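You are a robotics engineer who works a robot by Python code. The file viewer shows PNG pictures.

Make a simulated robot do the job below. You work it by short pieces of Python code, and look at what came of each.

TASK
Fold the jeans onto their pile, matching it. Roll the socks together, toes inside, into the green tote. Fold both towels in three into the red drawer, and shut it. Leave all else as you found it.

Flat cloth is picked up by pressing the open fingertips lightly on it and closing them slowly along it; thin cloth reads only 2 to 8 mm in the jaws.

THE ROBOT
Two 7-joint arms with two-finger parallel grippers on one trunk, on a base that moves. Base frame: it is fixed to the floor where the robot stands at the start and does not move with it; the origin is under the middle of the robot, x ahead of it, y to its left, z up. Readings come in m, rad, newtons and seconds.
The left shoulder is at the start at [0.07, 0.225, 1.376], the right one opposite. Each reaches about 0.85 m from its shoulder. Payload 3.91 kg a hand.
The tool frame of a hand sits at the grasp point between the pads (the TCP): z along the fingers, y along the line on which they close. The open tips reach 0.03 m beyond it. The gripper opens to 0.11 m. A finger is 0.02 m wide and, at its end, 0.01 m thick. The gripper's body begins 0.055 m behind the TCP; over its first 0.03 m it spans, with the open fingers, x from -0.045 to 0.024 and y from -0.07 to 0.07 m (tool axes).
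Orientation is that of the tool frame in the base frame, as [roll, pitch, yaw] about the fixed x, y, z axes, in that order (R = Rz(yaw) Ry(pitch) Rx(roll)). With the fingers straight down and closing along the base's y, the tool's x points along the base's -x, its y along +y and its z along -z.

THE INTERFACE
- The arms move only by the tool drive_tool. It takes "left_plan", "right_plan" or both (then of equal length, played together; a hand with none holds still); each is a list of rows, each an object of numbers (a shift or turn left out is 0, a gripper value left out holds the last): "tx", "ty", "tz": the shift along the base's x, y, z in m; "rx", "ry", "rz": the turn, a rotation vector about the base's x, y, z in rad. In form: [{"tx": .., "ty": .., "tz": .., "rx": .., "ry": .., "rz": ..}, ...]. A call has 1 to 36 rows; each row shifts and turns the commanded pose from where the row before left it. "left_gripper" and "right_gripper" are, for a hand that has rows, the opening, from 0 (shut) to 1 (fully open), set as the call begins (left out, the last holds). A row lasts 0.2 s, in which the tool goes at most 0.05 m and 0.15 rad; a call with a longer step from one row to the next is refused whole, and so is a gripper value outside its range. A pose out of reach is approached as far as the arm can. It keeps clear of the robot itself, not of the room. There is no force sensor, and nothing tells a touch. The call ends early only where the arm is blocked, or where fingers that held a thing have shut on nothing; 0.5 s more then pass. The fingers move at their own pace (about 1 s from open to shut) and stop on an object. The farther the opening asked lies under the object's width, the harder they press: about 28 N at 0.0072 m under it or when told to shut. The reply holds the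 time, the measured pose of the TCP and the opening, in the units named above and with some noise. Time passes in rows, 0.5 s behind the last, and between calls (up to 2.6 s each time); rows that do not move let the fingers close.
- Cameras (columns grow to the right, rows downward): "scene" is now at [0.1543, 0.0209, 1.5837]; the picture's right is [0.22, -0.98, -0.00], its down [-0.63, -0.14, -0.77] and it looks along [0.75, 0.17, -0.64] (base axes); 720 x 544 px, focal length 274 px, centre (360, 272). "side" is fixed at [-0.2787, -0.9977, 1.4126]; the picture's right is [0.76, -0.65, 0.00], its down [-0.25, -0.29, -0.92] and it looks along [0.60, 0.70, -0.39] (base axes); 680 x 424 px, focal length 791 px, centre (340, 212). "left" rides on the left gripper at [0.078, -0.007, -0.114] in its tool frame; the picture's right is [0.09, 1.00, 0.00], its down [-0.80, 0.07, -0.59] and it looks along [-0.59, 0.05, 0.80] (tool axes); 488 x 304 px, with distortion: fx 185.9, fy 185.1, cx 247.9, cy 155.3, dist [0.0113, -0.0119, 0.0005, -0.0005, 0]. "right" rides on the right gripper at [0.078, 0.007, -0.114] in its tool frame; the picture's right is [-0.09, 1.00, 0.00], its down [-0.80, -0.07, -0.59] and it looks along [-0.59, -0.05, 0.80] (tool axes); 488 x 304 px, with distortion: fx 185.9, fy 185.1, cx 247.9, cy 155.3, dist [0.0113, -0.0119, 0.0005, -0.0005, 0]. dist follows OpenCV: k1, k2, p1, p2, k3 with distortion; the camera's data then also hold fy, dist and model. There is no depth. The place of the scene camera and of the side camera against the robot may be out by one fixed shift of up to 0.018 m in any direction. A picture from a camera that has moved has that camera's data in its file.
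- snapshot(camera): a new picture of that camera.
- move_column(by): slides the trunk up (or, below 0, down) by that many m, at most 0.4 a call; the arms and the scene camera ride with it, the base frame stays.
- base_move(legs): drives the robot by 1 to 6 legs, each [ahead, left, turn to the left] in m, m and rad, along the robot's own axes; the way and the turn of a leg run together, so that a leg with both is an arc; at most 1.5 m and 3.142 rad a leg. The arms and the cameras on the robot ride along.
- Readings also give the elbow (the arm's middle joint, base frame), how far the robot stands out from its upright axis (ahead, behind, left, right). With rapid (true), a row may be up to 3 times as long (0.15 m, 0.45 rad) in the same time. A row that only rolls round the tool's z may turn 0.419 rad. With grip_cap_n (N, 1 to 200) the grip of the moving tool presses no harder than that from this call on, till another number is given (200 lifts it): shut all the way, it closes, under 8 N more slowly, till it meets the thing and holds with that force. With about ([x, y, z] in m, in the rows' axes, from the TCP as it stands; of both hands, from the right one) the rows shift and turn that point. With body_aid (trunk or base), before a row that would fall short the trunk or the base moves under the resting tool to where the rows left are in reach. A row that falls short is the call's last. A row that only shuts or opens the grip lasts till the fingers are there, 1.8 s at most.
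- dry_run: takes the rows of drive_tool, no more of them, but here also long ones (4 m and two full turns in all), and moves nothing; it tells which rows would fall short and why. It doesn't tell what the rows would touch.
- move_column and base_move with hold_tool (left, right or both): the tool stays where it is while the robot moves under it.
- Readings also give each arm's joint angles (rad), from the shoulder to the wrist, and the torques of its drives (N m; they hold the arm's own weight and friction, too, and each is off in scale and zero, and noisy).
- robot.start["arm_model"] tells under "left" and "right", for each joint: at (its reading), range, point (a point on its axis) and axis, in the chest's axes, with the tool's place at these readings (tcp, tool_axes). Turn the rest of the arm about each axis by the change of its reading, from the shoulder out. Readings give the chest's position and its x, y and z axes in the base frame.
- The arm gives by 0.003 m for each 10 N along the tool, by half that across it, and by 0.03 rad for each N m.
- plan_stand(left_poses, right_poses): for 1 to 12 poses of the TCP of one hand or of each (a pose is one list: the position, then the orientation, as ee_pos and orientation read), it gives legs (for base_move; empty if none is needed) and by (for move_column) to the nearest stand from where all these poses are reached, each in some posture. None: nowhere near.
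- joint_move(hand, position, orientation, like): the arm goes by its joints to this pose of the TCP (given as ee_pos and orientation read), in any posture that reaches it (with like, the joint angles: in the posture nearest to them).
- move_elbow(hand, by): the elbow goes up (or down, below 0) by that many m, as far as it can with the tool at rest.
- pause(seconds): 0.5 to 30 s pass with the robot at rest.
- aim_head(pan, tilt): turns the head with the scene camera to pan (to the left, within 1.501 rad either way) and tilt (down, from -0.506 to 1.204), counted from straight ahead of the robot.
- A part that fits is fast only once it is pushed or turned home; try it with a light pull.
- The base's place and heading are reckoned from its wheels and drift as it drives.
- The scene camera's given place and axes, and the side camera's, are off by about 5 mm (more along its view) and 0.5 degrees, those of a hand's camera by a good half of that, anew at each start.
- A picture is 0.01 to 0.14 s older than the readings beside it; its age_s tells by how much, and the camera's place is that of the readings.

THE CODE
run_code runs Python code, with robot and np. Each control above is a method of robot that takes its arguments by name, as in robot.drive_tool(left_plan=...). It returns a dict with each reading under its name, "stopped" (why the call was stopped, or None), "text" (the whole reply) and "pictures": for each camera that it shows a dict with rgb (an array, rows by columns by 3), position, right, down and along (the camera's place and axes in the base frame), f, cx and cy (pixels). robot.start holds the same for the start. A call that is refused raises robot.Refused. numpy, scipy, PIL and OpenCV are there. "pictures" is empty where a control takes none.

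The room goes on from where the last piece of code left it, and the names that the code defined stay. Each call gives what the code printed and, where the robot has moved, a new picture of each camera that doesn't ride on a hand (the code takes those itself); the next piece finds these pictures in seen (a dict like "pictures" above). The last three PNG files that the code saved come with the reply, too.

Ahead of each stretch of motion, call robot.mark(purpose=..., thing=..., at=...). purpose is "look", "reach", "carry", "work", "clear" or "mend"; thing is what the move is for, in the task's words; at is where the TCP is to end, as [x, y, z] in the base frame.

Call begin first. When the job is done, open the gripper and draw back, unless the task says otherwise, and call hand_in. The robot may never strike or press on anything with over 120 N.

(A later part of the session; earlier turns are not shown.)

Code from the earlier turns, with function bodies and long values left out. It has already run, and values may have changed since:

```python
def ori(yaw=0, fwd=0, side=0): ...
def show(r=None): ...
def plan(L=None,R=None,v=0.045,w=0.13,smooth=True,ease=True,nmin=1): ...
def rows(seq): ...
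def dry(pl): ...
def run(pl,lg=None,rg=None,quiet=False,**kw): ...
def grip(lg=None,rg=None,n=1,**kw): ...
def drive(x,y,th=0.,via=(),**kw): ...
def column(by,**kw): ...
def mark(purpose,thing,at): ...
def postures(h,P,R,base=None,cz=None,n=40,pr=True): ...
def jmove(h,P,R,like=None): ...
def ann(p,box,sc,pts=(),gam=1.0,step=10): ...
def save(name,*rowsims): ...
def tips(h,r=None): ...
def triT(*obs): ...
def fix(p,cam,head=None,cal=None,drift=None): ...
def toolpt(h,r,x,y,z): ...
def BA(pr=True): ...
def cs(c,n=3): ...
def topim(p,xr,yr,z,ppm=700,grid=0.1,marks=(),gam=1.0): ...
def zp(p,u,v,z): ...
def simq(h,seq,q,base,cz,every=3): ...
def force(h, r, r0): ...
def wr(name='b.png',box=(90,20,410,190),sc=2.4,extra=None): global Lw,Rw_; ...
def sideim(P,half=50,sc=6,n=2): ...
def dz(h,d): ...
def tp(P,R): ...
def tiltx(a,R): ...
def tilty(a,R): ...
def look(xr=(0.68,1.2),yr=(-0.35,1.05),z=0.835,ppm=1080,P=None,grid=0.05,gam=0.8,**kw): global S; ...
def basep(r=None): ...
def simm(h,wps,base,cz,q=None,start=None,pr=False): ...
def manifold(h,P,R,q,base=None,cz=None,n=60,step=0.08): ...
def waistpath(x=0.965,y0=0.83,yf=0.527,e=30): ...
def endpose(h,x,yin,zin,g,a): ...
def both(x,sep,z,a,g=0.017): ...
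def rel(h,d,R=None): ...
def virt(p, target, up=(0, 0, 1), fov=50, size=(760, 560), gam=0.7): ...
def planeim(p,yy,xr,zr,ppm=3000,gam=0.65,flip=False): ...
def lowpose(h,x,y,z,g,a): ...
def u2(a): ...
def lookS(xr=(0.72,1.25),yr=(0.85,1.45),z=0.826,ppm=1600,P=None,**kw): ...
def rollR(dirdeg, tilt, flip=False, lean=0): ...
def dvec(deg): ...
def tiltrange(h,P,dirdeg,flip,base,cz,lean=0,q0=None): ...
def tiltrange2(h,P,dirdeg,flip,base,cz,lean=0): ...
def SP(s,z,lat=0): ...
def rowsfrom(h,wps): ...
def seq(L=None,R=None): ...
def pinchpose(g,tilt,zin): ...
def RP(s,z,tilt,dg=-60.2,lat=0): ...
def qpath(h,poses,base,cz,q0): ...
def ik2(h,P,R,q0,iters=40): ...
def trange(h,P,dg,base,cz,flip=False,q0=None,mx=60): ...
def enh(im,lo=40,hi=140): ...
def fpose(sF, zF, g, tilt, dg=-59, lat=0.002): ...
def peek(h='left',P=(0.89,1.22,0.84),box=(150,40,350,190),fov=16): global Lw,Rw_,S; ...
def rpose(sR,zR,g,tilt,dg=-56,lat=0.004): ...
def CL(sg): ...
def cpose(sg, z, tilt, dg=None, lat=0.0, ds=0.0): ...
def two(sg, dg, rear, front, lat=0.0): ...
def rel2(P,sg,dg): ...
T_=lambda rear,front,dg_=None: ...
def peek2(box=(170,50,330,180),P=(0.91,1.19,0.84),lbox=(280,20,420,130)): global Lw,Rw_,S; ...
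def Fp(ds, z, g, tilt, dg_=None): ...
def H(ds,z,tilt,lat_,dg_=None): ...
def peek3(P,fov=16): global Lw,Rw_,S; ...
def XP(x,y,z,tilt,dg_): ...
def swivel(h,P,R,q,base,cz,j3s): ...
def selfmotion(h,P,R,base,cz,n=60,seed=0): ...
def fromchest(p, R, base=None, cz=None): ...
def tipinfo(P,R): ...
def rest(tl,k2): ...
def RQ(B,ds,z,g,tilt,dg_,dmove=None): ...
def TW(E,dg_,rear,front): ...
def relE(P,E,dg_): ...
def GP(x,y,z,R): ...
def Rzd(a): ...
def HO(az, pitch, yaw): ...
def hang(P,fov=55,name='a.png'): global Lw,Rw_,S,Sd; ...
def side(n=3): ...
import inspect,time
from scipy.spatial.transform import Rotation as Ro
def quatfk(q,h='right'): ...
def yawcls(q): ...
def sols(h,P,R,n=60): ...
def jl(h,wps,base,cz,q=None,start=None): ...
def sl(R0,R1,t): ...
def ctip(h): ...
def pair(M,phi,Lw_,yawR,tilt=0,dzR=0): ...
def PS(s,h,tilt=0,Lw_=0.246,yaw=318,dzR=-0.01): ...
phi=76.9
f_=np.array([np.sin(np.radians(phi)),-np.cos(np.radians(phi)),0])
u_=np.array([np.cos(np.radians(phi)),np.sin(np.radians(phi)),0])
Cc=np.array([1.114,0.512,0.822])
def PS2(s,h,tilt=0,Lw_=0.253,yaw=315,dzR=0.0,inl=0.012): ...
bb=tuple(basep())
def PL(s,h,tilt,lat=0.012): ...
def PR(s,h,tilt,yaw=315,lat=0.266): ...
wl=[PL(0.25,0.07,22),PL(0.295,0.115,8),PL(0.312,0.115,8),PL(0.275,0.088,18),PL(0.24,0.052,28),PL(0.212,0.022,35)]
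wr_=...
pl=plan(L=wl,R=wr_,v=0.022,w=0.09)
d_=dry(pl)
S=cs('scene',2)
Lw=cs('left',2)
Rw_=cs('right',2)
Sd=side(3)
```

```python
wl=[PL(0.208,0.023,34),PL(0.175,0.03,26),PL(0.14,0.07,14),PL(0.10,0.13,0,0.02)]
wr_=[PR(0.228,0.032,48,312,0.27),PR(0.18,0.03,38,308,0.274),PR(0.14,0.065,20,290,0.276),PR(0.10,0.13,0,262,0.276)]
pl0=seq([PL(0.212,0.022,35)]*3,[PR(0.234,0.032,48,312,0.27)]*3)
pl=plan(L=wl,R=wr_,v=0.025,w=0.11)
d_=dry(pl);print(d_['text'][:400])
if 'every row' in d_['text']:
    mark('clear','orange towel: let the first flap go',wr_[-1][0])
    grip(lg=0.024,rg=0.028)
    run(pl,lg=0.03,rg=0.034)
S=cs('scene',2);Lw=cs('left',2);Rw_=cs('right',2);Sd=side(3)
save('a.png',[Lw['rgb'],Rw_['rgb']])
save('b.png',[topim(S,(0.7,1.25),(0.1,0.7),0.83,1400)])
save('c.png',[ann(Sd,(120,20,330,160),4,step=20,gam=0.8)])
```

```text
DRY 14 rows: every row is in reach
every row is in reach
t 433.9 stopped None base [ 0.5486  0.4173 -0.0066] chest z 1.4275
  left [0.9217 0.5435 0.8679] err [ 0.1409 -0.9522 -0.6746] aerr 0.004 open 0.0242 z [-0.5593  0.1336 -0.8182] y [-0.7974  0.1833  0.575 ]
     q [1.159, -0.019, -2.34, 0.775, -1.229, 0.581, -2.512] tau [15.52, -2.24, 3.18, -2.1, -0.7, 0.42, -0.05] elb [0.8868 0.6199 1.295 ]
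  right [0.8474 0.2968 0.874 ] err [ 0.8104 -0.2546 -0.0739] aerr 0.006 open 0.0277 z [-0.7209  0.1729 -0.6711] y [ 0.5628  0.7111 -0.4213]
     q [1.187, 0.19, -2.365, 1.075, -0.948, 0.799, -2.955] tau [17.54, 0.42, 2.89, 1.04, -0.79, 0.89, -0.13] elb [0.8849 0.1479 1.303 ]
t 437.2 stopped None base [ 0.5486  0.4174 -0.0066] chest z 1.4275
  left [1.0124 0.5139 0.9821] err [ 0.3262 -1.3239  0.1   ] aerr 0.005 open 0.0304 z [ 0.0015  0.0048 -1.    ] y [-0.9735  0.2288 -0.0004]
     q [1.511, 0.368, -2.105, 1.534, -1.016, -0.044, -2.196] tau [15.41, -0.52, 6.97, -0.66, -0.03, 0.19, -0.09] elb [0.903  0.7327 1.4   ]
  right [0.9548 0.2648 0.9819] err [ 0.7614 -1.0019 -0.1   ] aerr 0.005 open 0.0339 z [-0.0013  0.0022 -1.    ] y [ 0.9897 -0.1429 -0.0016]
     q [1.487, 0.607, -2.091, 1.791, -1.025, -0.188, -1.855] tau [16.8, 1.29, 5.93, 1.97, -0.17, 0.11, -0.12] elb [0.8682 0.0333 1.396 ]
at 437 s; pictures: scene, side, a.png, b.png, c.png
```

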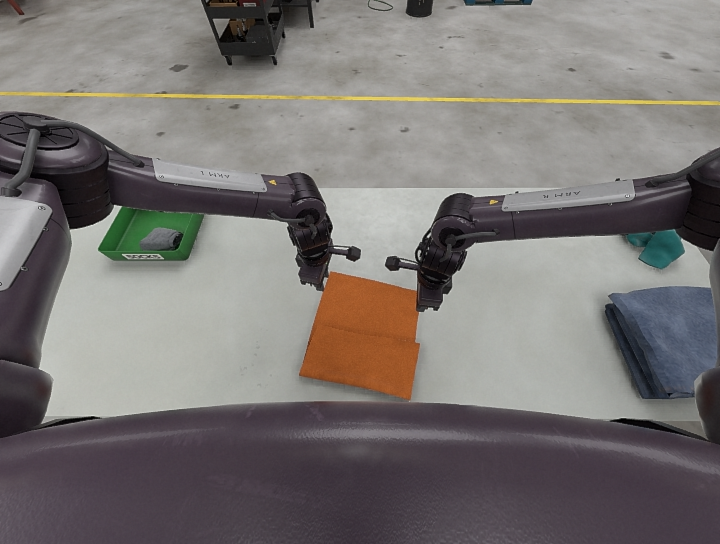

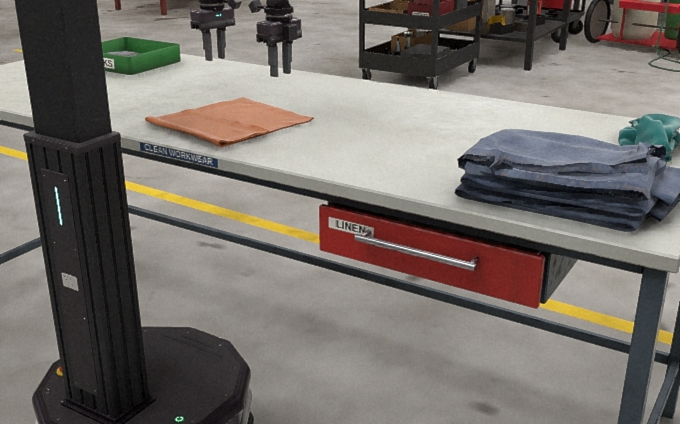

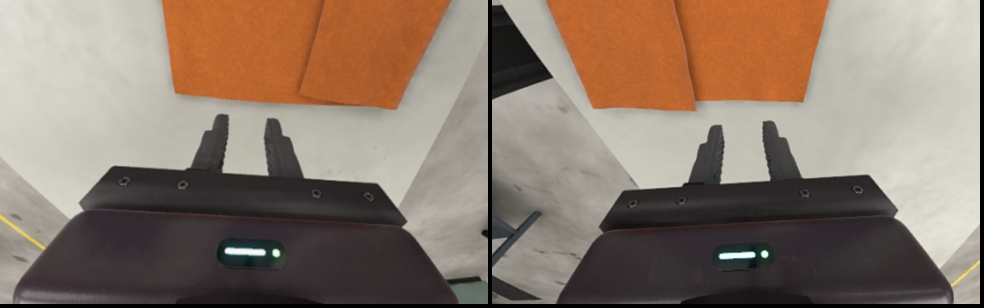

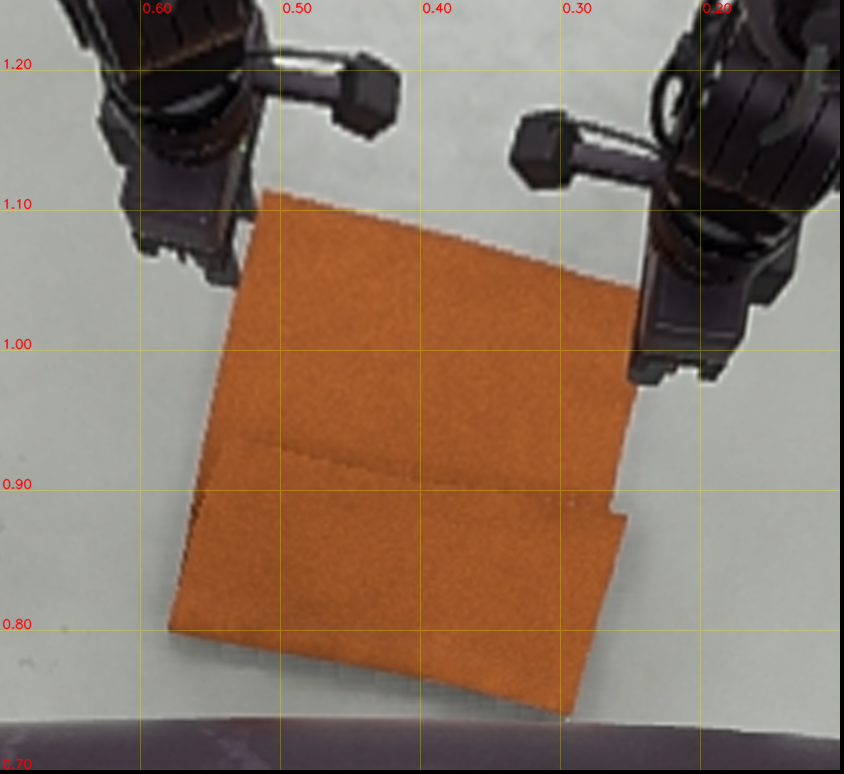

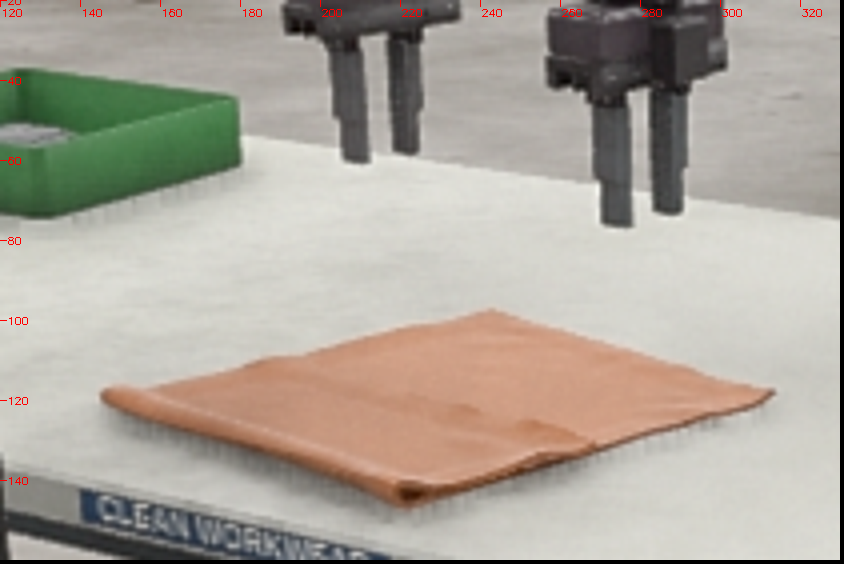

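```python
def sl_(P): 
    p=np.array(P)-Cc; return np.round([-p@f_,-p@u_],4)
for nm,p,uv,z in [('C',Lw,(174,93),0.826),('B',Lw,(300,95),0.831),('apexL',Lw,(397,109),0.83),('D',Rw_,(803-492,101),0.828),('A',Rw_,(695-492,111),0.831),('apexR',Rw_,(593-492,108),0.83)]:
    P=zp(p,*uv,z);print(nm,np.round(P,4),sl_(P))
save('a.png',[topim(Lw,(0.72,1.2),(0.35,0.65),0.828,1600),topim(Rw_,(0.72,1.2),(0.15,0.45),0.828,1600)])
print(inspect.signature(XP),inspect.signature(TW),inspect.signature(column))
print(XP(1,0,0,5,0), TW(np.array([1,0,0.822]),0,(-0.03,0.003),(0.015,0.0)))
```

```text
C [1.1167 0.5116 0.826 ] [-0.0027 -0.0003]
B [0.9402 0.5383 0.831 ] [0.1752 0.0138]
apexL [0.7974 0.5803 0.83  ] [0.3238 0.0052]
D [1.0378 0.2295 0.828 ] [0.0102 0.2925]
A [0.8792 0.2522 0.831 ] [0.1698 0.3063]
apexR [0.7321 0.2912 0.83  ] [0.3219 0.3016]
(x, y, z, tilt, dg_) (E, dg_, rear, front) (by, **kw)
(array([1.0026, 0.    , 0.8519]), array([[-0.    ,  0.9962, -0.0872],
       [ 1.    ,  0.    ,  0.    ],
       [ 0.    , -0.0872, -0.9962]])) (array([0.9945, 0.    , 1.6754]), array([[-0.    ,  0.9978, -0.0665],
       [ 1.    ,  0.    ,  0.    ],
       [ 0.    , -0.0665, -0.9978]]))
at 437 s; pictures: a.png
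```

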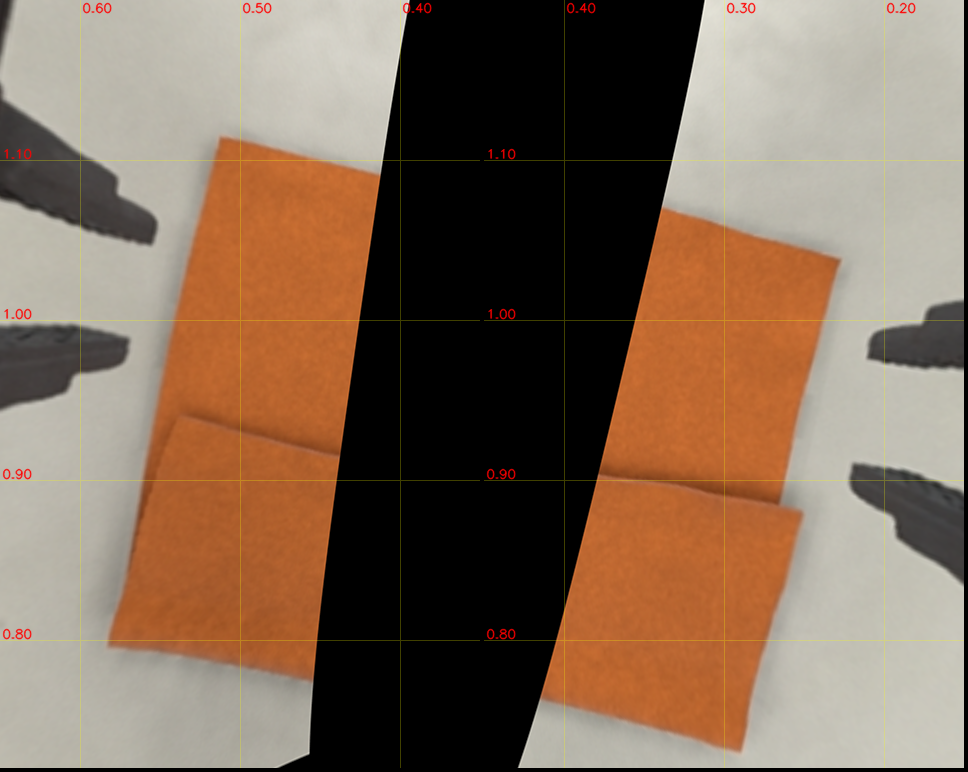

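```python
def rotu(a): return Ro.from_rotvec(np.radians(a)*u_).as_matrix()
def QL(s,h,tilt,lat=0.02): return tp(Cc-lat*u_-s*f_+np.array([0,0,h]),rotu(tilt)@ori(phi))
def QR(s,h,tilt,lat=0.272): return tp(Cc-lat*u_-s*f_+np.array([0,0,h]),rotu(tilt)@ori(phi+180))
def chk(wl,wr_,b,cz):
    for h,w in (('left',wl),('right',wr_)):
        qq=None;st=None
        for k in range(len(w)):
            o=simm(h,[w[k]],b,cz,q=qq,start=st);qq=o[0];st=w[k];print(h,k,np.round(qq,2),round(o[1],4))
pth=[(0.008,0.0,4),(0.05,0.075,0),(0.12,0.125,-6),(0.19,0.125,-14),(0.26,0.08,-24),(0.30,0.03,-30)]
wl=[QL(*p) for p in pth];wr_=[QR(p[0]+0.01,*p[1:]) for p in pth]
chk(wl,wr_,bb,1.36)
print(dry(plan(L=wl[1:],R=wr_[1:]))['text'])
print(dry(plan(L=wl[:1],R=wr_[:1]))['text'])
```

```text
left 0 [ 1.29 -0.06 -2.24  0.63 -0.99  0.36 -2.49] 0.0002
left 1 [ 1.5   0.27 -2.07  1.3  -1.05  0.07 -2.3 ] 0.0002
left 2 [ 1.61  0.51 -2.04  1.82 -1.08 -0.16 -2.09] 0.0
left 3 [ 1.61  0.66 -2.11  2.16 -1.02 -0.48 -1.97] 0.0
left 4 [ 1.46  0.75 -2.37  2.3  -0.59 -0.97 -2.22] 0.0002
left 5 [ 1.17  0.8  -2.49  2.2   0.19 -1.12 -2.92] 0.0197
right 0 [ 1.35  0.4  -2.11  1.22 -0.95  0.07 -2.04] 0.0001
right 1 [ 1.5   0.57 -2.05  1.66 -1.06 -0.1  -1.85] 0.0
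right 2 [ 1.58  0.66 -2.03  2.06 -1.16 -0.3  -1.56] 0.0
right 3 [ 1.53  0.52 -2.08  2.28 -1.27 -0.59 -1.18] 0.0001
right 4 [ 1.46 -0.12 -2.41  2.25 -1.39 -0.8  -0.4 ] 0.0001
right 5 [ 1.33 -0.32 -2.49  2.08 -1.39 -0.75 -0.31] 0.0397
DRY 11 rows: left hand would fall short: row 11 (row 11: joint 3, 7 at its end (1 is at the shoulder); short by 0.012 m and 0.017 rad; another posture of the arm reaches the last pose; with body_aid the robot looks for a place from which the rows are in reach)
left hand would fall short: row 11 (row 11: joint 3, 7 at its end (1 is at the shoulder); short by 0.012 m and 0.017 rad; another posture of the arm reaches the last pose; with body_aid the robot looks for a place from which the rows are in reach)
DRY 5 rows: left hand would fall short: row 5 (row 5: joint 3 at its end (1 is at the shoulder); short by 0.007 m and 0.0 rad; another posture of the arm reaches the last pose; with body_aid the robot looks for a place from which the rows are in reach)
left hand would fall short: row 5 (row 5: joint 3 at its end (1 is at the shoulder); short by 0.007 m and 0.0 rad; another posture of the arm reaches the last pose; with body_aid the robot looks for a place from which the rows are in reach)
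at 437 s; pictures: scene, side
```

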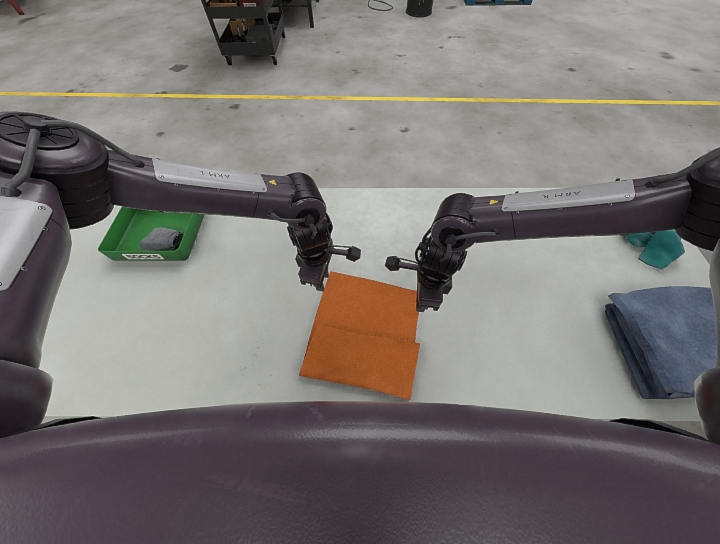

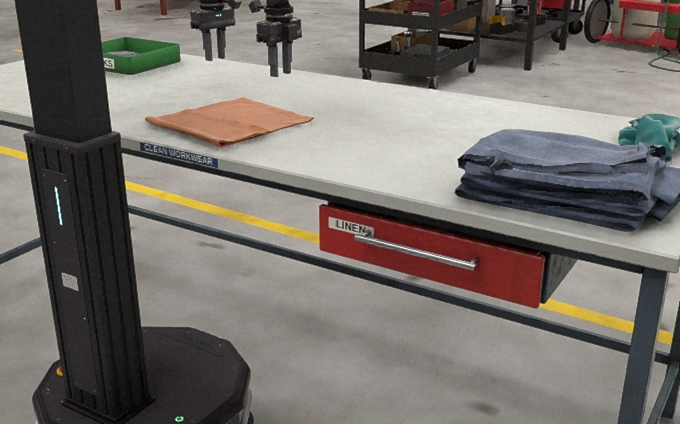

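```python
mid=Cc-0.146*u_
for dist,cz in ((0.58,1.337),(0.60,1.30),(0.62,1.25)):
    bp=mid-dist*f_; b2=(bp[0],bp[1],np.radians(phi-90))
    print(dist,cz,np.round(b2,3))
    pth=[(0.008,0.0,4),(0.12,0.125,-6),(0.26,0.08,-20),(0.30,0.03,-25),(0.34,0.06,-25)]
    wl=[QL(*p) for p in pth];wr_=[QR(p[0]+0.005,*p[1:]) for p in pth]
    chk(wl,wr_,b2,cz)
```

```text
0.58 1.337 [ 0.516  0.501 -0.229]
left 0 [ 1.34  0.06 -2.19  0.69 -1.03  0.36 -2.37] 0.0002
left 1 [ 1.64  0.57 -2.    1.81 -1.15 -0.13 -1.92] 0.0001
left 2 [ 1.48  0.57 -2.17  2.27 -1.11 -0.81 -1.52] 0.0001
left 3 [ 1.31  0.47 -2.32  2.21 -0.97 -1.11 -1.52] 0.0001
left 4 [ 0.64  0.77 -1.64  2.32 -1.39 -1.41 -1.71] 0.0001
right 0 [ 1.35  0.09 -2.17  0.74 -1.03  0.33 -2.36] 0.0002
right 1 [ 1.64  0.58 -2.    1.83 -1.15 -0.13 -1.91] 0.0001
right 2 [ 1.47  0.57 -2.18  2.28 -1.11 -0.83 -1.51] 0.0001
right 3 [ 1.3   0.47 -2.33  2.22 -0.97 -1.13 -1.51] 0.0001
right 4 [ 0.64  0.77 -1.66  2.33 -1.38 -1.42 -1.69] 0.0002
0.6 1.3 [ 0.497  0.506 -0.229]
left 0 [ 1.4   0.03 -2.2   0.64 -1.09  0.43 -2.4 ] 0.0002
left 1 [ 1.71  0.56 -1.95  1.78 -1.21 -0.04 -1.94] 0.0002
left 2 [ 1.58  0.6  -2.11  2.32 -1.19 -0.69 -1.48] 0.0001
left 3 [ 1.4   0.49 -2.24  2.28 -1.14 -1.01 -1.39] 0.0
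left 4 [ 1.54  0.14 -2.35  2.42 -1.39 -0.93 -0.76] 0.0001
right 0 [ 1.41  0.07 -2.17  0.69 -1.09  0.39 -2.39] 0.0002
right 1 [ 1.71  0.58 -1.95  1.8  -1.21 -0.05 -1.93] 0.0001
right 2 [ 1.58  0.6  -2.11  2.33 -1.2  -0.7  -1.47] 0.0001
right 3 [ 1.4   0.49 -2.25  2.29 -1.15 -1.03 -1.37] 0.0
right 4 [ 1.55  0.09 -2.38  2.43 -1.39 -0.92 -0.7 ] 0.0002
0.62 1.25 [ 0.477  0.51  -0.229]
left 0 [ 1.48  0.   -2.21  0.59 -1.17  0.51 -2.45] 0.0001
left 1 [ 1.79  0.55 -1.9   1.74 -1.29  0.06 -1.97] 0.0001
left 2 [ 1.71  0.64 -2.01  2.37 -1.28 -0.51 -1.45] 0.0001
left 3 [ 1.55  0.51 -2.16  2.38 -1.28 -0.85 -1.28] 0.0001
left 4 [ 1.64  0.24 -2.21  2.43 -1.39 -0.75 -0.9 ] 0.0262
right 0 [ 1.49  0.04 -2.17  0.65 -1.17  0.47 -2.43] 0.0002
right 1 [ 1.79  0.57 -1.9   1.76 -1.29  0.05 -1.96] 0.0002
right 2 [ 1.71  0.64 -2.01  2.38 -1.29 -0.52 -1.44] 0.0001
right 3 [ 1.54  0.5  -2.16  2.39 -1.29 -0.86 -1.25] 0.0001
right 4 [ 1.64  0.21 -2.22  2.43 -1.39 -0.75 -0.87] 0.0292
at 437 s; pictures: none, as the robot has not moved
```

```python
bp=mid-0.575*f_; b2=(bp[0],bp[1],np.radians(phi-90))
mark('reach','orange towel, far corners',QR(0.018,0.04,4)[0])
drive(*b2)
pl=plan(L=[QL(0.010,0.125,4)],R=[QR(0.02,0.125,4)],v=0.04)
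print(dry(pl)['text'][:100])
run(pl,lg=0.042,rg=0.042,quiet=True)
column(-0.09)
show()
Lw=cs('left',2);Rw_=cs('right',2)
save('a.png',[Lw['rgb'],Rw_['rgb']])
save('b.png',[topim(Lw,(0.9,1.2),(0.4,0.62),0.826,2400),topim(Rw_,(0.9,1.2),(0.15,0.37),0.826,2400)])
```

```text
t 438.9 stopped None base [ 0.5198  0.5011 -0.2242] chest z 1.4275
  left [0.9932 0.4956 0.9824] err [0. 0. 0.] aerr 0.000 open 0.0304 z [ 0.0012  0.0039 -1.    ] y [-0.901   0.4339  0.0006]
     q [1.511, 0.37, -2.105, 1.536, -1.018, -0.044, -2.196] tau [15.29, -0.83, 6.92, -0.7, 0.18, 0.18, -0.08] elb [0.9347 0.7313 1.401 ]
  right [0.8838 0.2642 0.9818] err [0. 0. 0.] aerr 0.000 open 0.0339 z [ 0.0015 -0.0006 -1.    ] y [ 0.9365 -0.3508  0.0016]
     q [1.485, 0.606, -2.091, 1.791, -1.023, -0.19, -1.857] tau [15.9, 1.22, 5.94, 1.93, -0.15, 0.18, -0.13] elb [0.75   0.0561 1.396 ]
DRY 5 rows: every row is in reach
every row is in reach
t 442.3 stopped None base [ 0.5209  0.4997 -0.2246] chest z 1.3388
  left [1.1024 0.4929 0.8876] err [0. 0. 0.] aerr 0.000 open 0.0422 z [-0.0662  0.0134 -0.9977] y [-0.9717  0.2264  0.0675]
     q [1.44, 0.162, -2.114, 0.902, -1.079, 0.278, -2.318] tau [18.22, -0.97, 4.95, -2.81, 0.12, 0.26, -0.11] elb [0.9313 0.669  1.29  ]
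  right [1.0352 0.2503 0.888 ] err [0. 0. 0.] aerr 0.000 open 0.0418 z [-0.0653  0.0131 -0.9978] y [ 0.9721 -0.2251 -0.0665]
     q [1.456, 0.213, -2.11, 0.998, -1.07, 0.241, -2.279] tau [21.24, 0.46, 4.25, -0.83, -0.12, 0.23, -0.14] elb [0.812  0.1543 1.295 ]
t 442.3 stopped None base [ 0.5209  0.4997 -0.2246] chest z 1.3388
  left [1.1024 0.4929 0.8876] err [0. 0. 0.] aerr 0.000 open 0.0422 z [-0.0662  0.0134 -0.9977] y [-0.9717  0.2264  0.0675]
     q [1.44, 0.162, -2.114, 0.902, -1.079, 0.278, -2.318] tau [18.22, -0.97, 4.95, -2.81, 0.12, 0.26, -0.11] elb [0.9313 0.669  1.29  ]
  right [1.0352 0.2503 0.888 ] err [0. 0. 0.] aerr 0.000 open 0.0418 z [-0.0653  0.0131 -0.9978] y [ 0.9721 -0.2251 -0.0665]
     q [1.456, 0.213, -2.11, 0.998, -1.07, 0.241, -2.279] tau [21.24, 0.46, 4.25, -0.83, -0.12, 0.23, -0.14] elb [0.812  0.1543 1.295 ]
at 442 s; pictures: scene, side, a.png, b.png
```

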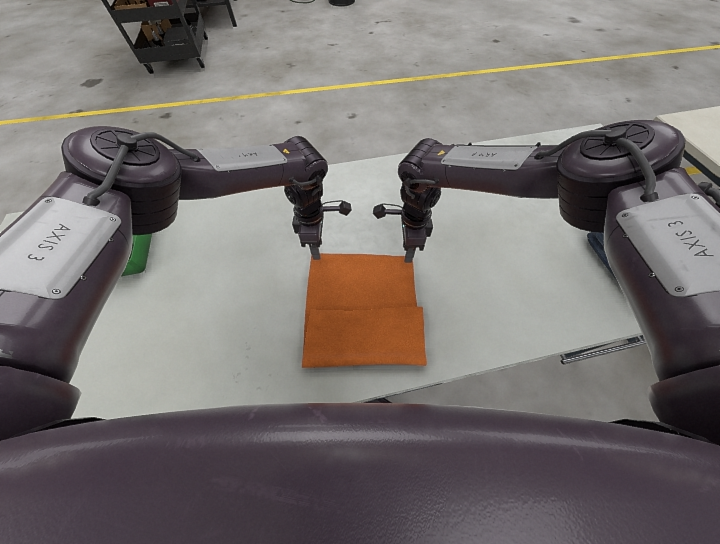

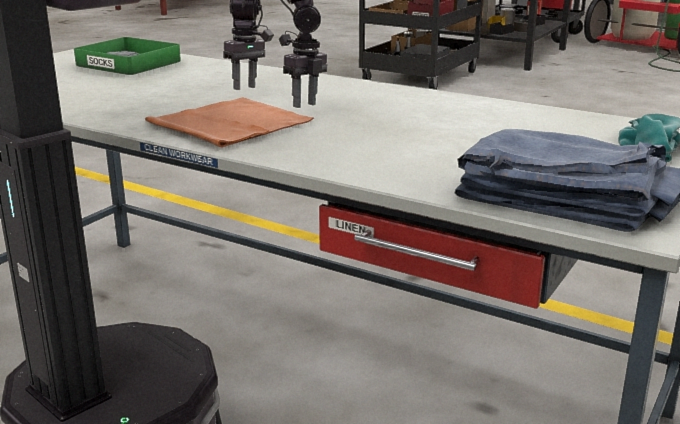

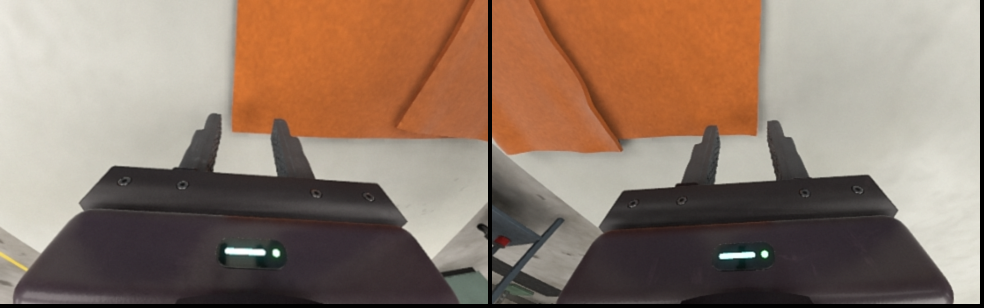

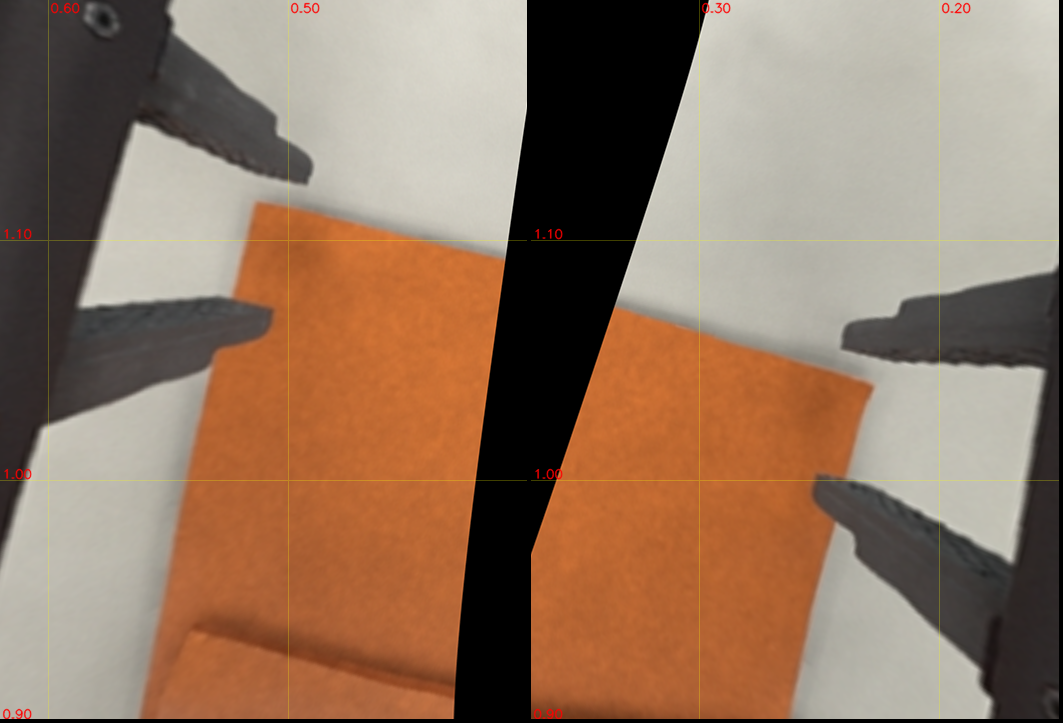

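```python
pl=plan(L=[QL(0.010,0.0,4,0.019)],R=[QR(0.021,0.0,4,0.272)],v=0.014)
run(pl,quiet=True)
print([np.round(t[2],4) for t in tips('left')],[np.round(t[2],4) for t in tips('right')])
mark('reach','orange towel, far corners',QR(0.04,0.0,4)[0])
Ls=[QL(0.010+0.018*t,0.0,4,0.019) for t in (0.3,0.65,1,1,1)];Rs=[QR(0.021+0.018*t,0.0,4,0.272) for t in (0.3,0.65,1,1,1)]
run(seq(Ls,Rs),lg=0,rg=0,grip_cap_n=16)
Lw=cs('left',2);Rw_=cs('right',2);Sd=side(2)
save('a.png',[ann(Lw,(170,40,350,190),3,step=20,gam=0.8),ann(Rw_,(150,40,330,190),3,step=20,gam=0.8)])
save('c.png',[ann(Sd,(120,20,340,160),4,step=20,gam=0.8)])
```

```text
[np.float64(0.8212), np.float64(0.8241), np.float64(0.8213), np.float64(0.8241)] [np.float64(0.8233), np.float64(0.8205), np.float64(0.8234), np.float64(0.8206)]
t 445.5 stopped None base [ 0.5193  0.5001 -0.2246] chest z 1.339
  left [1.0835 0.4993 0.8532] err [-0.9965 -0.0714  1.2731] aerr 0.008 open 0.007 z [-0.0714  0.022  -0.9972] y [-0.9704  0.2297  0.0745]
     q [1.377, 0.166, -2.129, 0.908, -1.031, 0.237, -2.306] tau [16.5, -0.56, 3.63, -2.93, -0.15, -0.06, -0.14] elb [0.9277 0.671  1.271 ]
  right [1.0165 0.2558 0.8527] err [0.102  0.3902 0.7731] aerr 0.012 open 0.0051 z [-0.0726  0.0258 -0.997 ] y [ 0.972  -0.2222 -0.0765]
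     q [1.386, 0.215, -2.122, 0.991, -1.014, 0.211, -2.272] tau [18.6, 0.73, 3.21, -0.54, 0.04, -0.03, -0.11] elb [0.8081 0.1553 1.274 ]
at 446 s; pictures: scene, side, a.png, c.png
```

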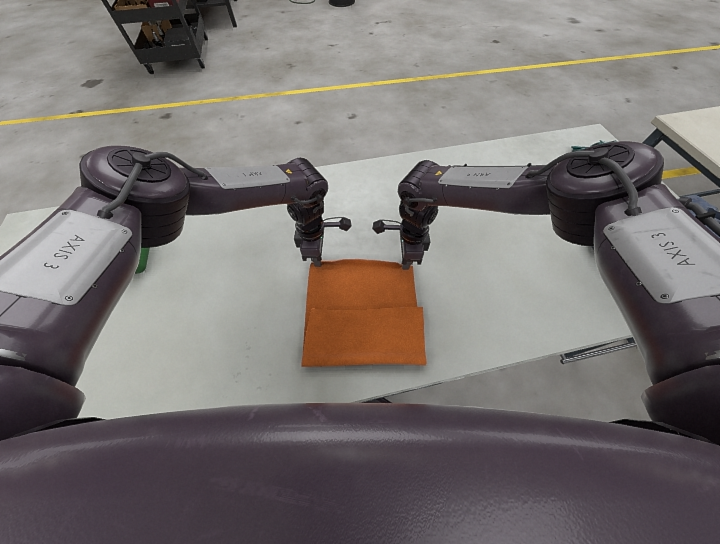

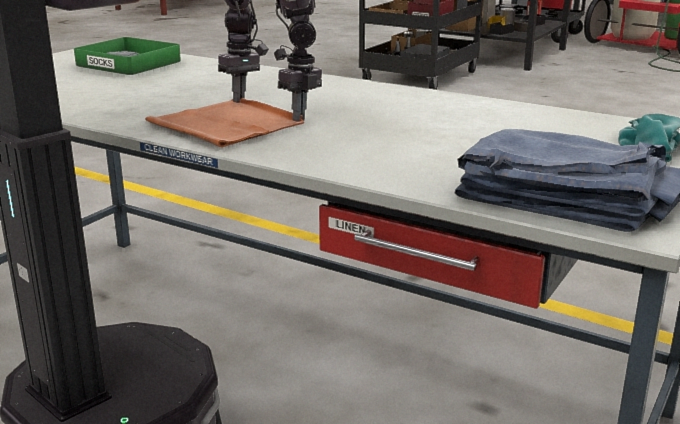

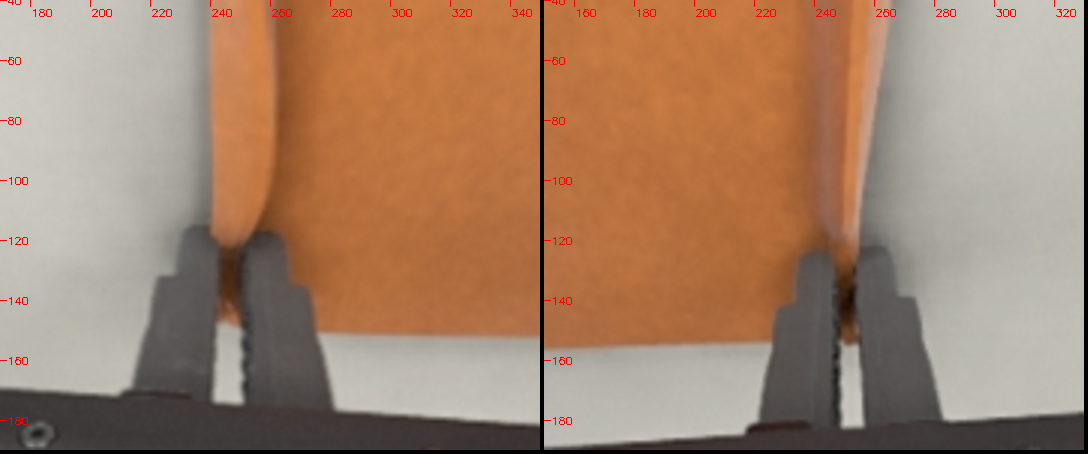

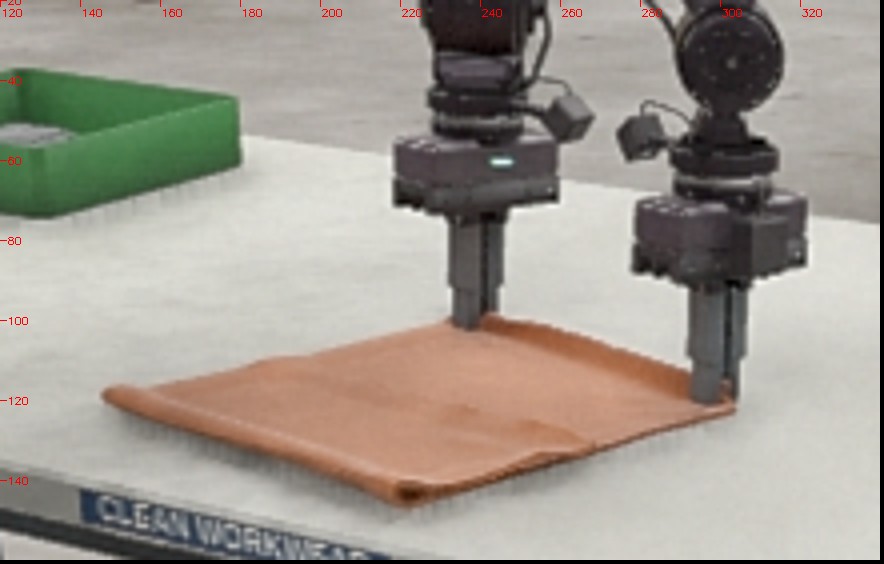

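```python
pL=[(0.04,0.025,2,0.019),(0.065,0.065,0,0.019),(0.115,0.105,-4,0.019),(0.175,0.118,-10,0.02),(0.232,0.096,-17,0.021),(0.266,0.058,-24,0.022),(0.278,0.026,-28,0.022)]
pR=[(0.05,0.024,2,0.272),(0.073,0.06,0,0.273),(0.12,0.098,-4,0.274),(0.177,0.11,-10,0.275),(0.229,0.09,-17,0.276),(0.261,0.056,-24,0.277),(0.273,0.026,-28,0.277)]
wl=[QL(*p) for p in pL];wr_=[QR(*p) for p in pR]
pl=plan(L=wl,R=wr_,v=0.026,w=0.09)
d_=dry(pl);print(d_['text'][:400])
if 'every row' in d_['text']:
    mark('work','orange towel: second fold',wr_[-1][0])
    run(pl)
S=cs('scene',2);Lw=cs('left',2);Rw_=cs('right',2);Sd=side(3)
save('a.png',[Lw['rgb'],Rw_['rgb']])
save('b.png',[topim(Lw,(0.7,1.05),(0.4,0.65),0.83,2000),topim(Rw_,(0.7,1.05),(0.18,0.43),0.83,2000)])
save('c.png',[ann(Sd,(120,20,330,160),4,step=20,gam=0.8)])
```

```text
DRY 16 rows: every row is in reach
every row is in reach
t 449.3 stopped None base [ 0.5185  0.5002 -0.2246] chest z 1.3375
  left [0.8243 0.5575 0.8741] err [-0.1866  0.6812 -0.3884] aerr 0.003 open 0.0057 z [ 0.4546 -0.1059 -0.8844] y [-0.8613  0.2006 -0.4667]
     q [1.333, 0.452, -2.363, 2.178, -0.873, -1.143, -1.578] tau [10.27, -0.1, 3.33, 4.25, -0.02, -0.32, -0.12] elb [0.921  0.7609 1.259 ]
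  right [0.7712 0.3075 0.8735] err [-0.4532  0.1742 -0.9884] aerr 0.005 open 0.0042 z [ 0.4553 -0.1027 -0.8844] y [ 0.8608 -0.2029  0.4667]
     q [1.354, 0.497, -2.389, 2.187, -0.778, -1.138, -1.672] tau [12.12, 1.6, 2.87, 4.82, -0.21, -0.44, -0.11] elb [0.7604 0.0792 1.265 ]
at 449 s; pictures: scene, side, a.png, b.png, c.png
```

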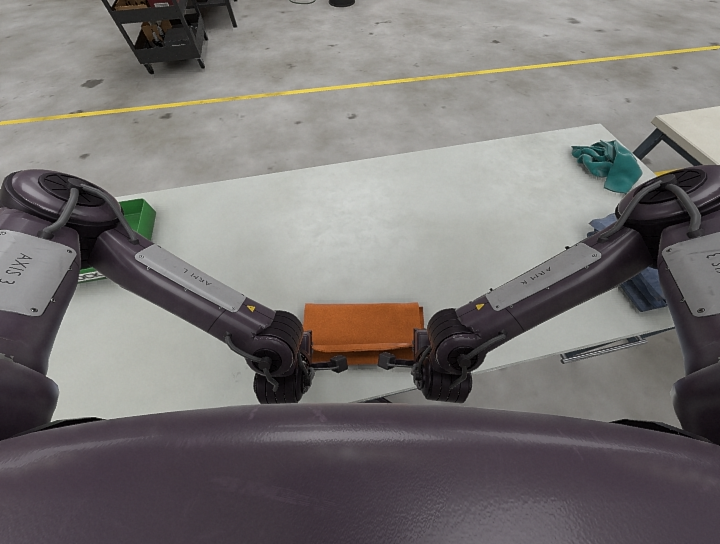

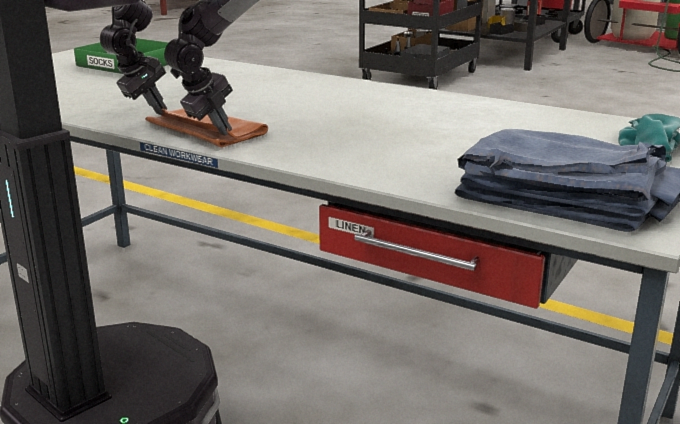

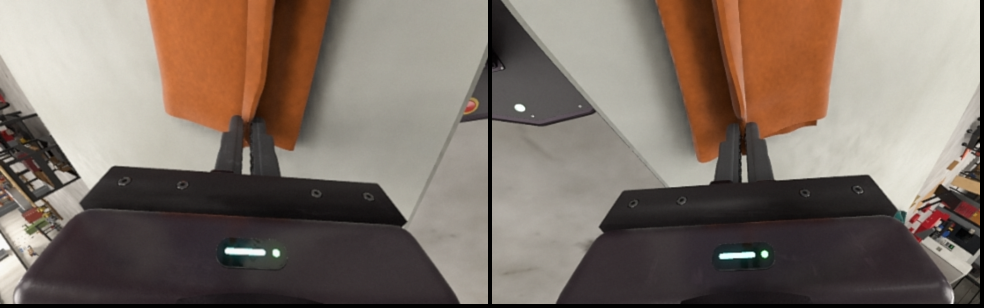

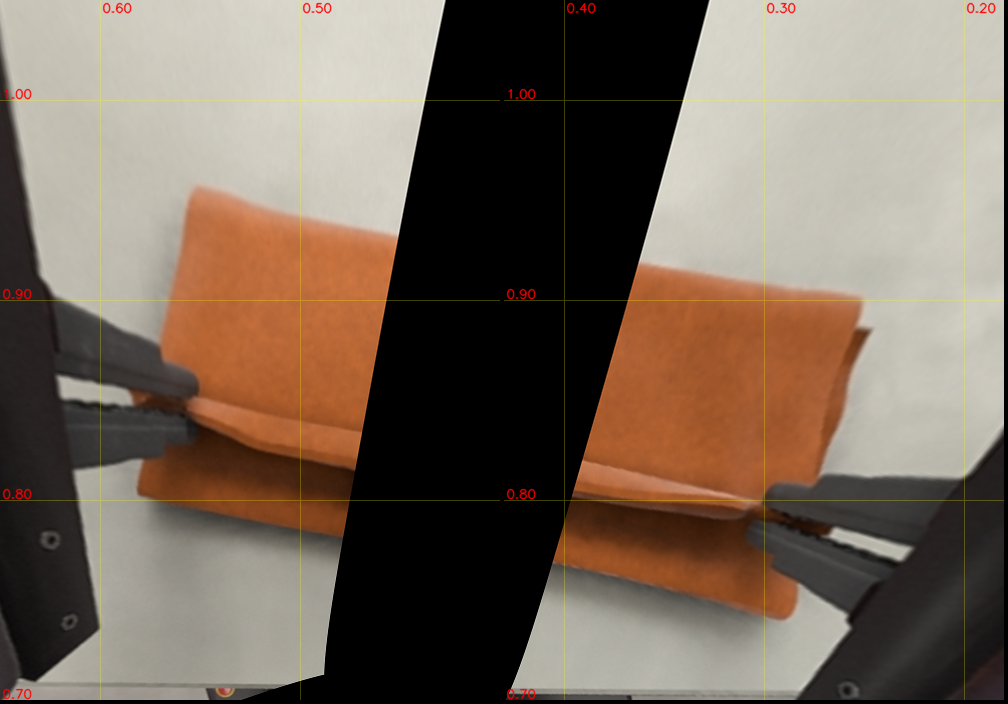

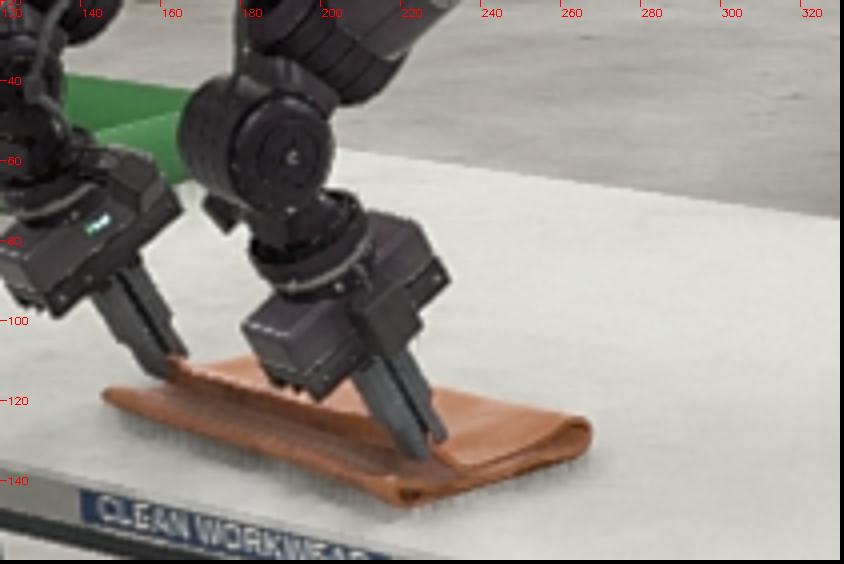

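```python
def rb(x,y,z,R,b=None):
    b=basep() if b is None else b
    Rz_=Ro.from_euler('z',b[2]).as_matrix()
    return tp(np.array([b[0],b[1],0])+Rz_@np.array([x,y,z]),Rz_@R)
wl=[QL(0.284,0.027,-28,0.022),QL(0.312,0.04,-26,0.022),QL(0.315,0.09,-16,0.01),rb(0.36,0.26,1.02,ori(80))]
wr_=[QR(0.279,0.027,-28,0.277),QR(0.307,0.04,-26,0.277),QR(0.31,0.09,-16,0.29),rb(0.40,-0.24,1.02,ori(215))]
pl=plan(L=wl,R=wr_,v=0.03,w=0.12)
d_=dry(pl);print(d_['text'][:400])
if 'every row' in d_['text']:
    mark('clear','orange towel: let go',wr_[-1][0])
    grip(lg=0.028,rg=0.028,quiet=True)
    run(pl,lg=0.034,rg=0.04)
S=cs('scene',3);Sd=side(3)
save('b.png',[topim(S,(0.68,1.05),(0.2,0.65),0.833,2000)])
save('c.png',[ann(Sd,(120,60,330,160),4,step=20,gam=0.8)])
```

```text
DRY 14 rows: every row is in reach
every row is in reach
t 453.4 stopped None base [ 0.5186  0.5003 -0.2246] chest z 1.3381
  left [0.9269 0.6744 1.0498] err [-0.499   0.9889 -0.2   ] aerr 0.004 open 0.0337 z [ 0.0022  0.0012 -1.    ] y [-0.9203  0.3911 -0.0016]
     q [1.936, 1.159, -2.072, 2.253, -1.351, 0.003, -2.26] tau [9.5, -3.41, 6.54, -0.93, 0.18, 0.17, -0.01] elb [0.8238 0.9366 1.378 ]
  right [0.8549 0.1774 1.049 ] err [-0.1304  0.3079 -1.    ] aerr 0.004 open 0.0403 z [ 0.0005  0.0041 -1.    ] y [ 0.3778 -0.9259 -0.0036]
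     q [1.927, 1.002, -2.079, 2.112, -1.293, 0.058, -1.112] tau [13.28, -0.68, 6.31, 0.41, -0.03, -0.03, -0.04] elb [ 0.6463 -0.009   1.391 ]
at 453 s; pictures: scene, side, b.png, c.png
```

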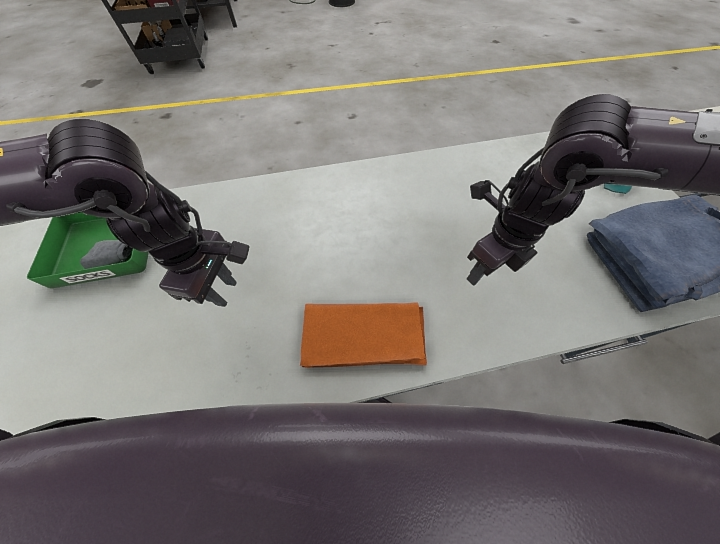

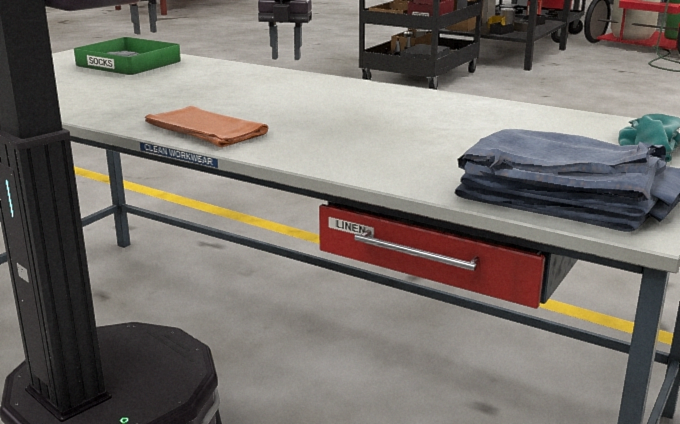

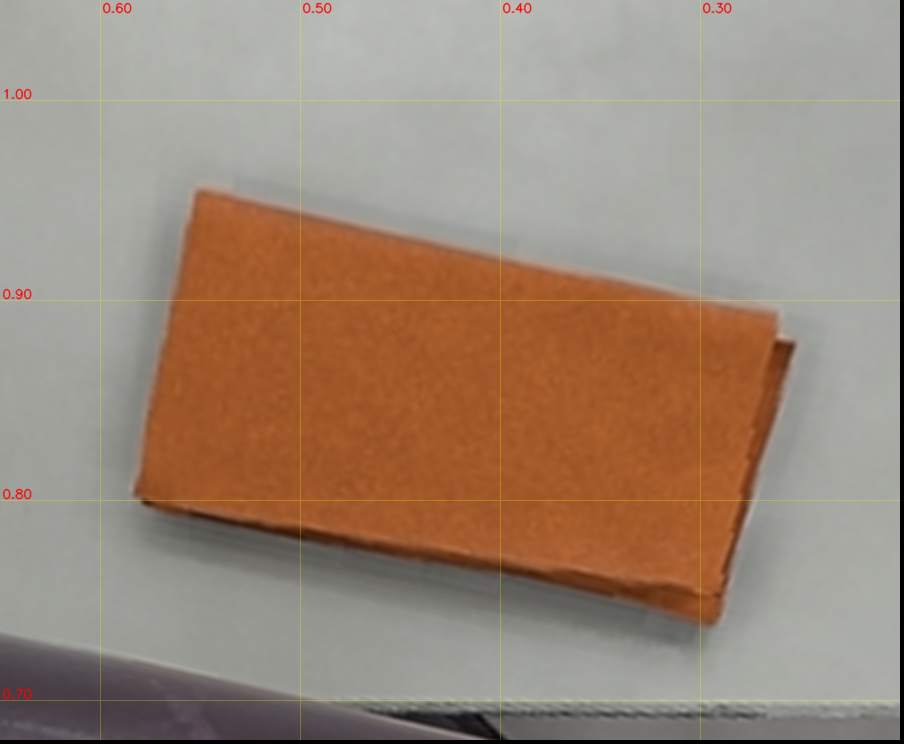

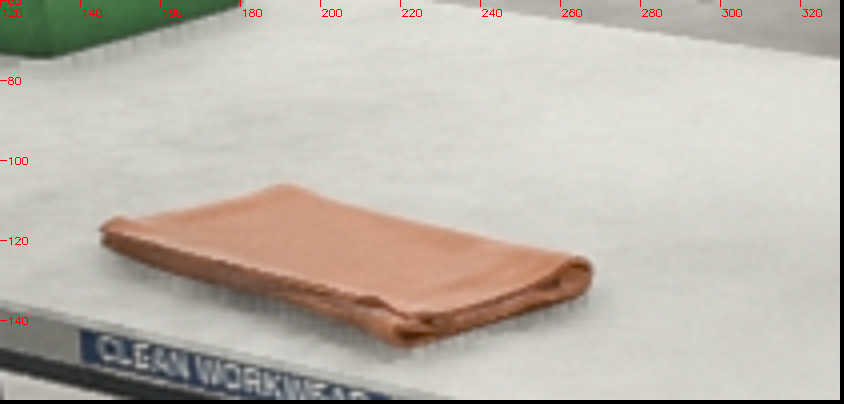

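```python
mark('reach','teal towel',(1.05,-0.44,1.14))
column(0.09,) 
drive(0.65,-0.20,0.0)
S=cs('scene',3);Rw_=cs('right',3);Sd=side(3)
save('a.png',[topim(S,(1.05,1.45),(-0.75,-0.35),0.826,2000)])
save('b.png',[ann(Rw_,(0,0,488,304),2,step=40,gam=0.8)])
save('c.png',[ann(Sd,(580,90,680,190),6,step=20,gam=0.7)])
```

```text
t 455.0 stopped None base [ 0.5191  0.5003 -0.2246] chest z 1.4264
  left [0.9275 0.6742 1.1391] err [0. 0. 0.] aerr 0.000 open 0.0337 z [-0.0007  0.0025 -1.    ] y [-0.9211  0.3893  0.0016]
     q [1.941, 1.155, -2.075, 2.253, -1.353, 0.009, -2.257] tau [10.04, -2.39, 6.94, -0.33, 0.0, 0.17, -0.03] elb [0.8235 0.9356 1.467 ]
  right [0.855  0.1773 1.1385] err [0. 0. 0.] aerr 0.000 open 0.0403 z [ 0.0014  0.0045 -1.    ] y [ 0.3796 -0.9251 -0.0036]
     q [1.929, 1.004, -2.075, 2.115, -1.297, 0.058, -1.112] tau [14.22, -0.46, 6.62, 0.79, -0.26, 0.15, -0.07] elb [ 0.646  -0.0099  1.479 ]
t 459.3 stopped None base [ 0.6442 -0.2079 -0.0138] chest z 1.4264
  left [1.0067 0.0472 1.1395] err [0. 0. 0.] aerr 0.000 open 0.0337 z [ 0.0006 -0.0001 -1.    ] y [-0.9822  0.1877 -0.0006]
     q [1.941, 1.159, -2.073, 2.257, -1.354, 0.009, -2.255] tau [9.17, -3.71, 6.71, -0.97, 0.18, 0.16, -0.1] elb [0.8514 0.2803 1.467 ]
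  right [ 1.04   -0.4537  1.1395] err [0. 0. 0.] aerr 0.000 open 0.0403 z [ 0.0024  0.0036 -1.    ] y [ 0.5633 -0.8262 -0.0016]
     q [1.929, 1.005, -2.075, 2.117, -1.299, 0.059, -1.112] tau [13.21, -1.39, 6.11, 0.08, -0.09, 0.06, -0.11] elb [ 0.8757 -0.6818  1.479 ]
at 459 s; pictures: scene, side, a.png, b.png, c.png
```

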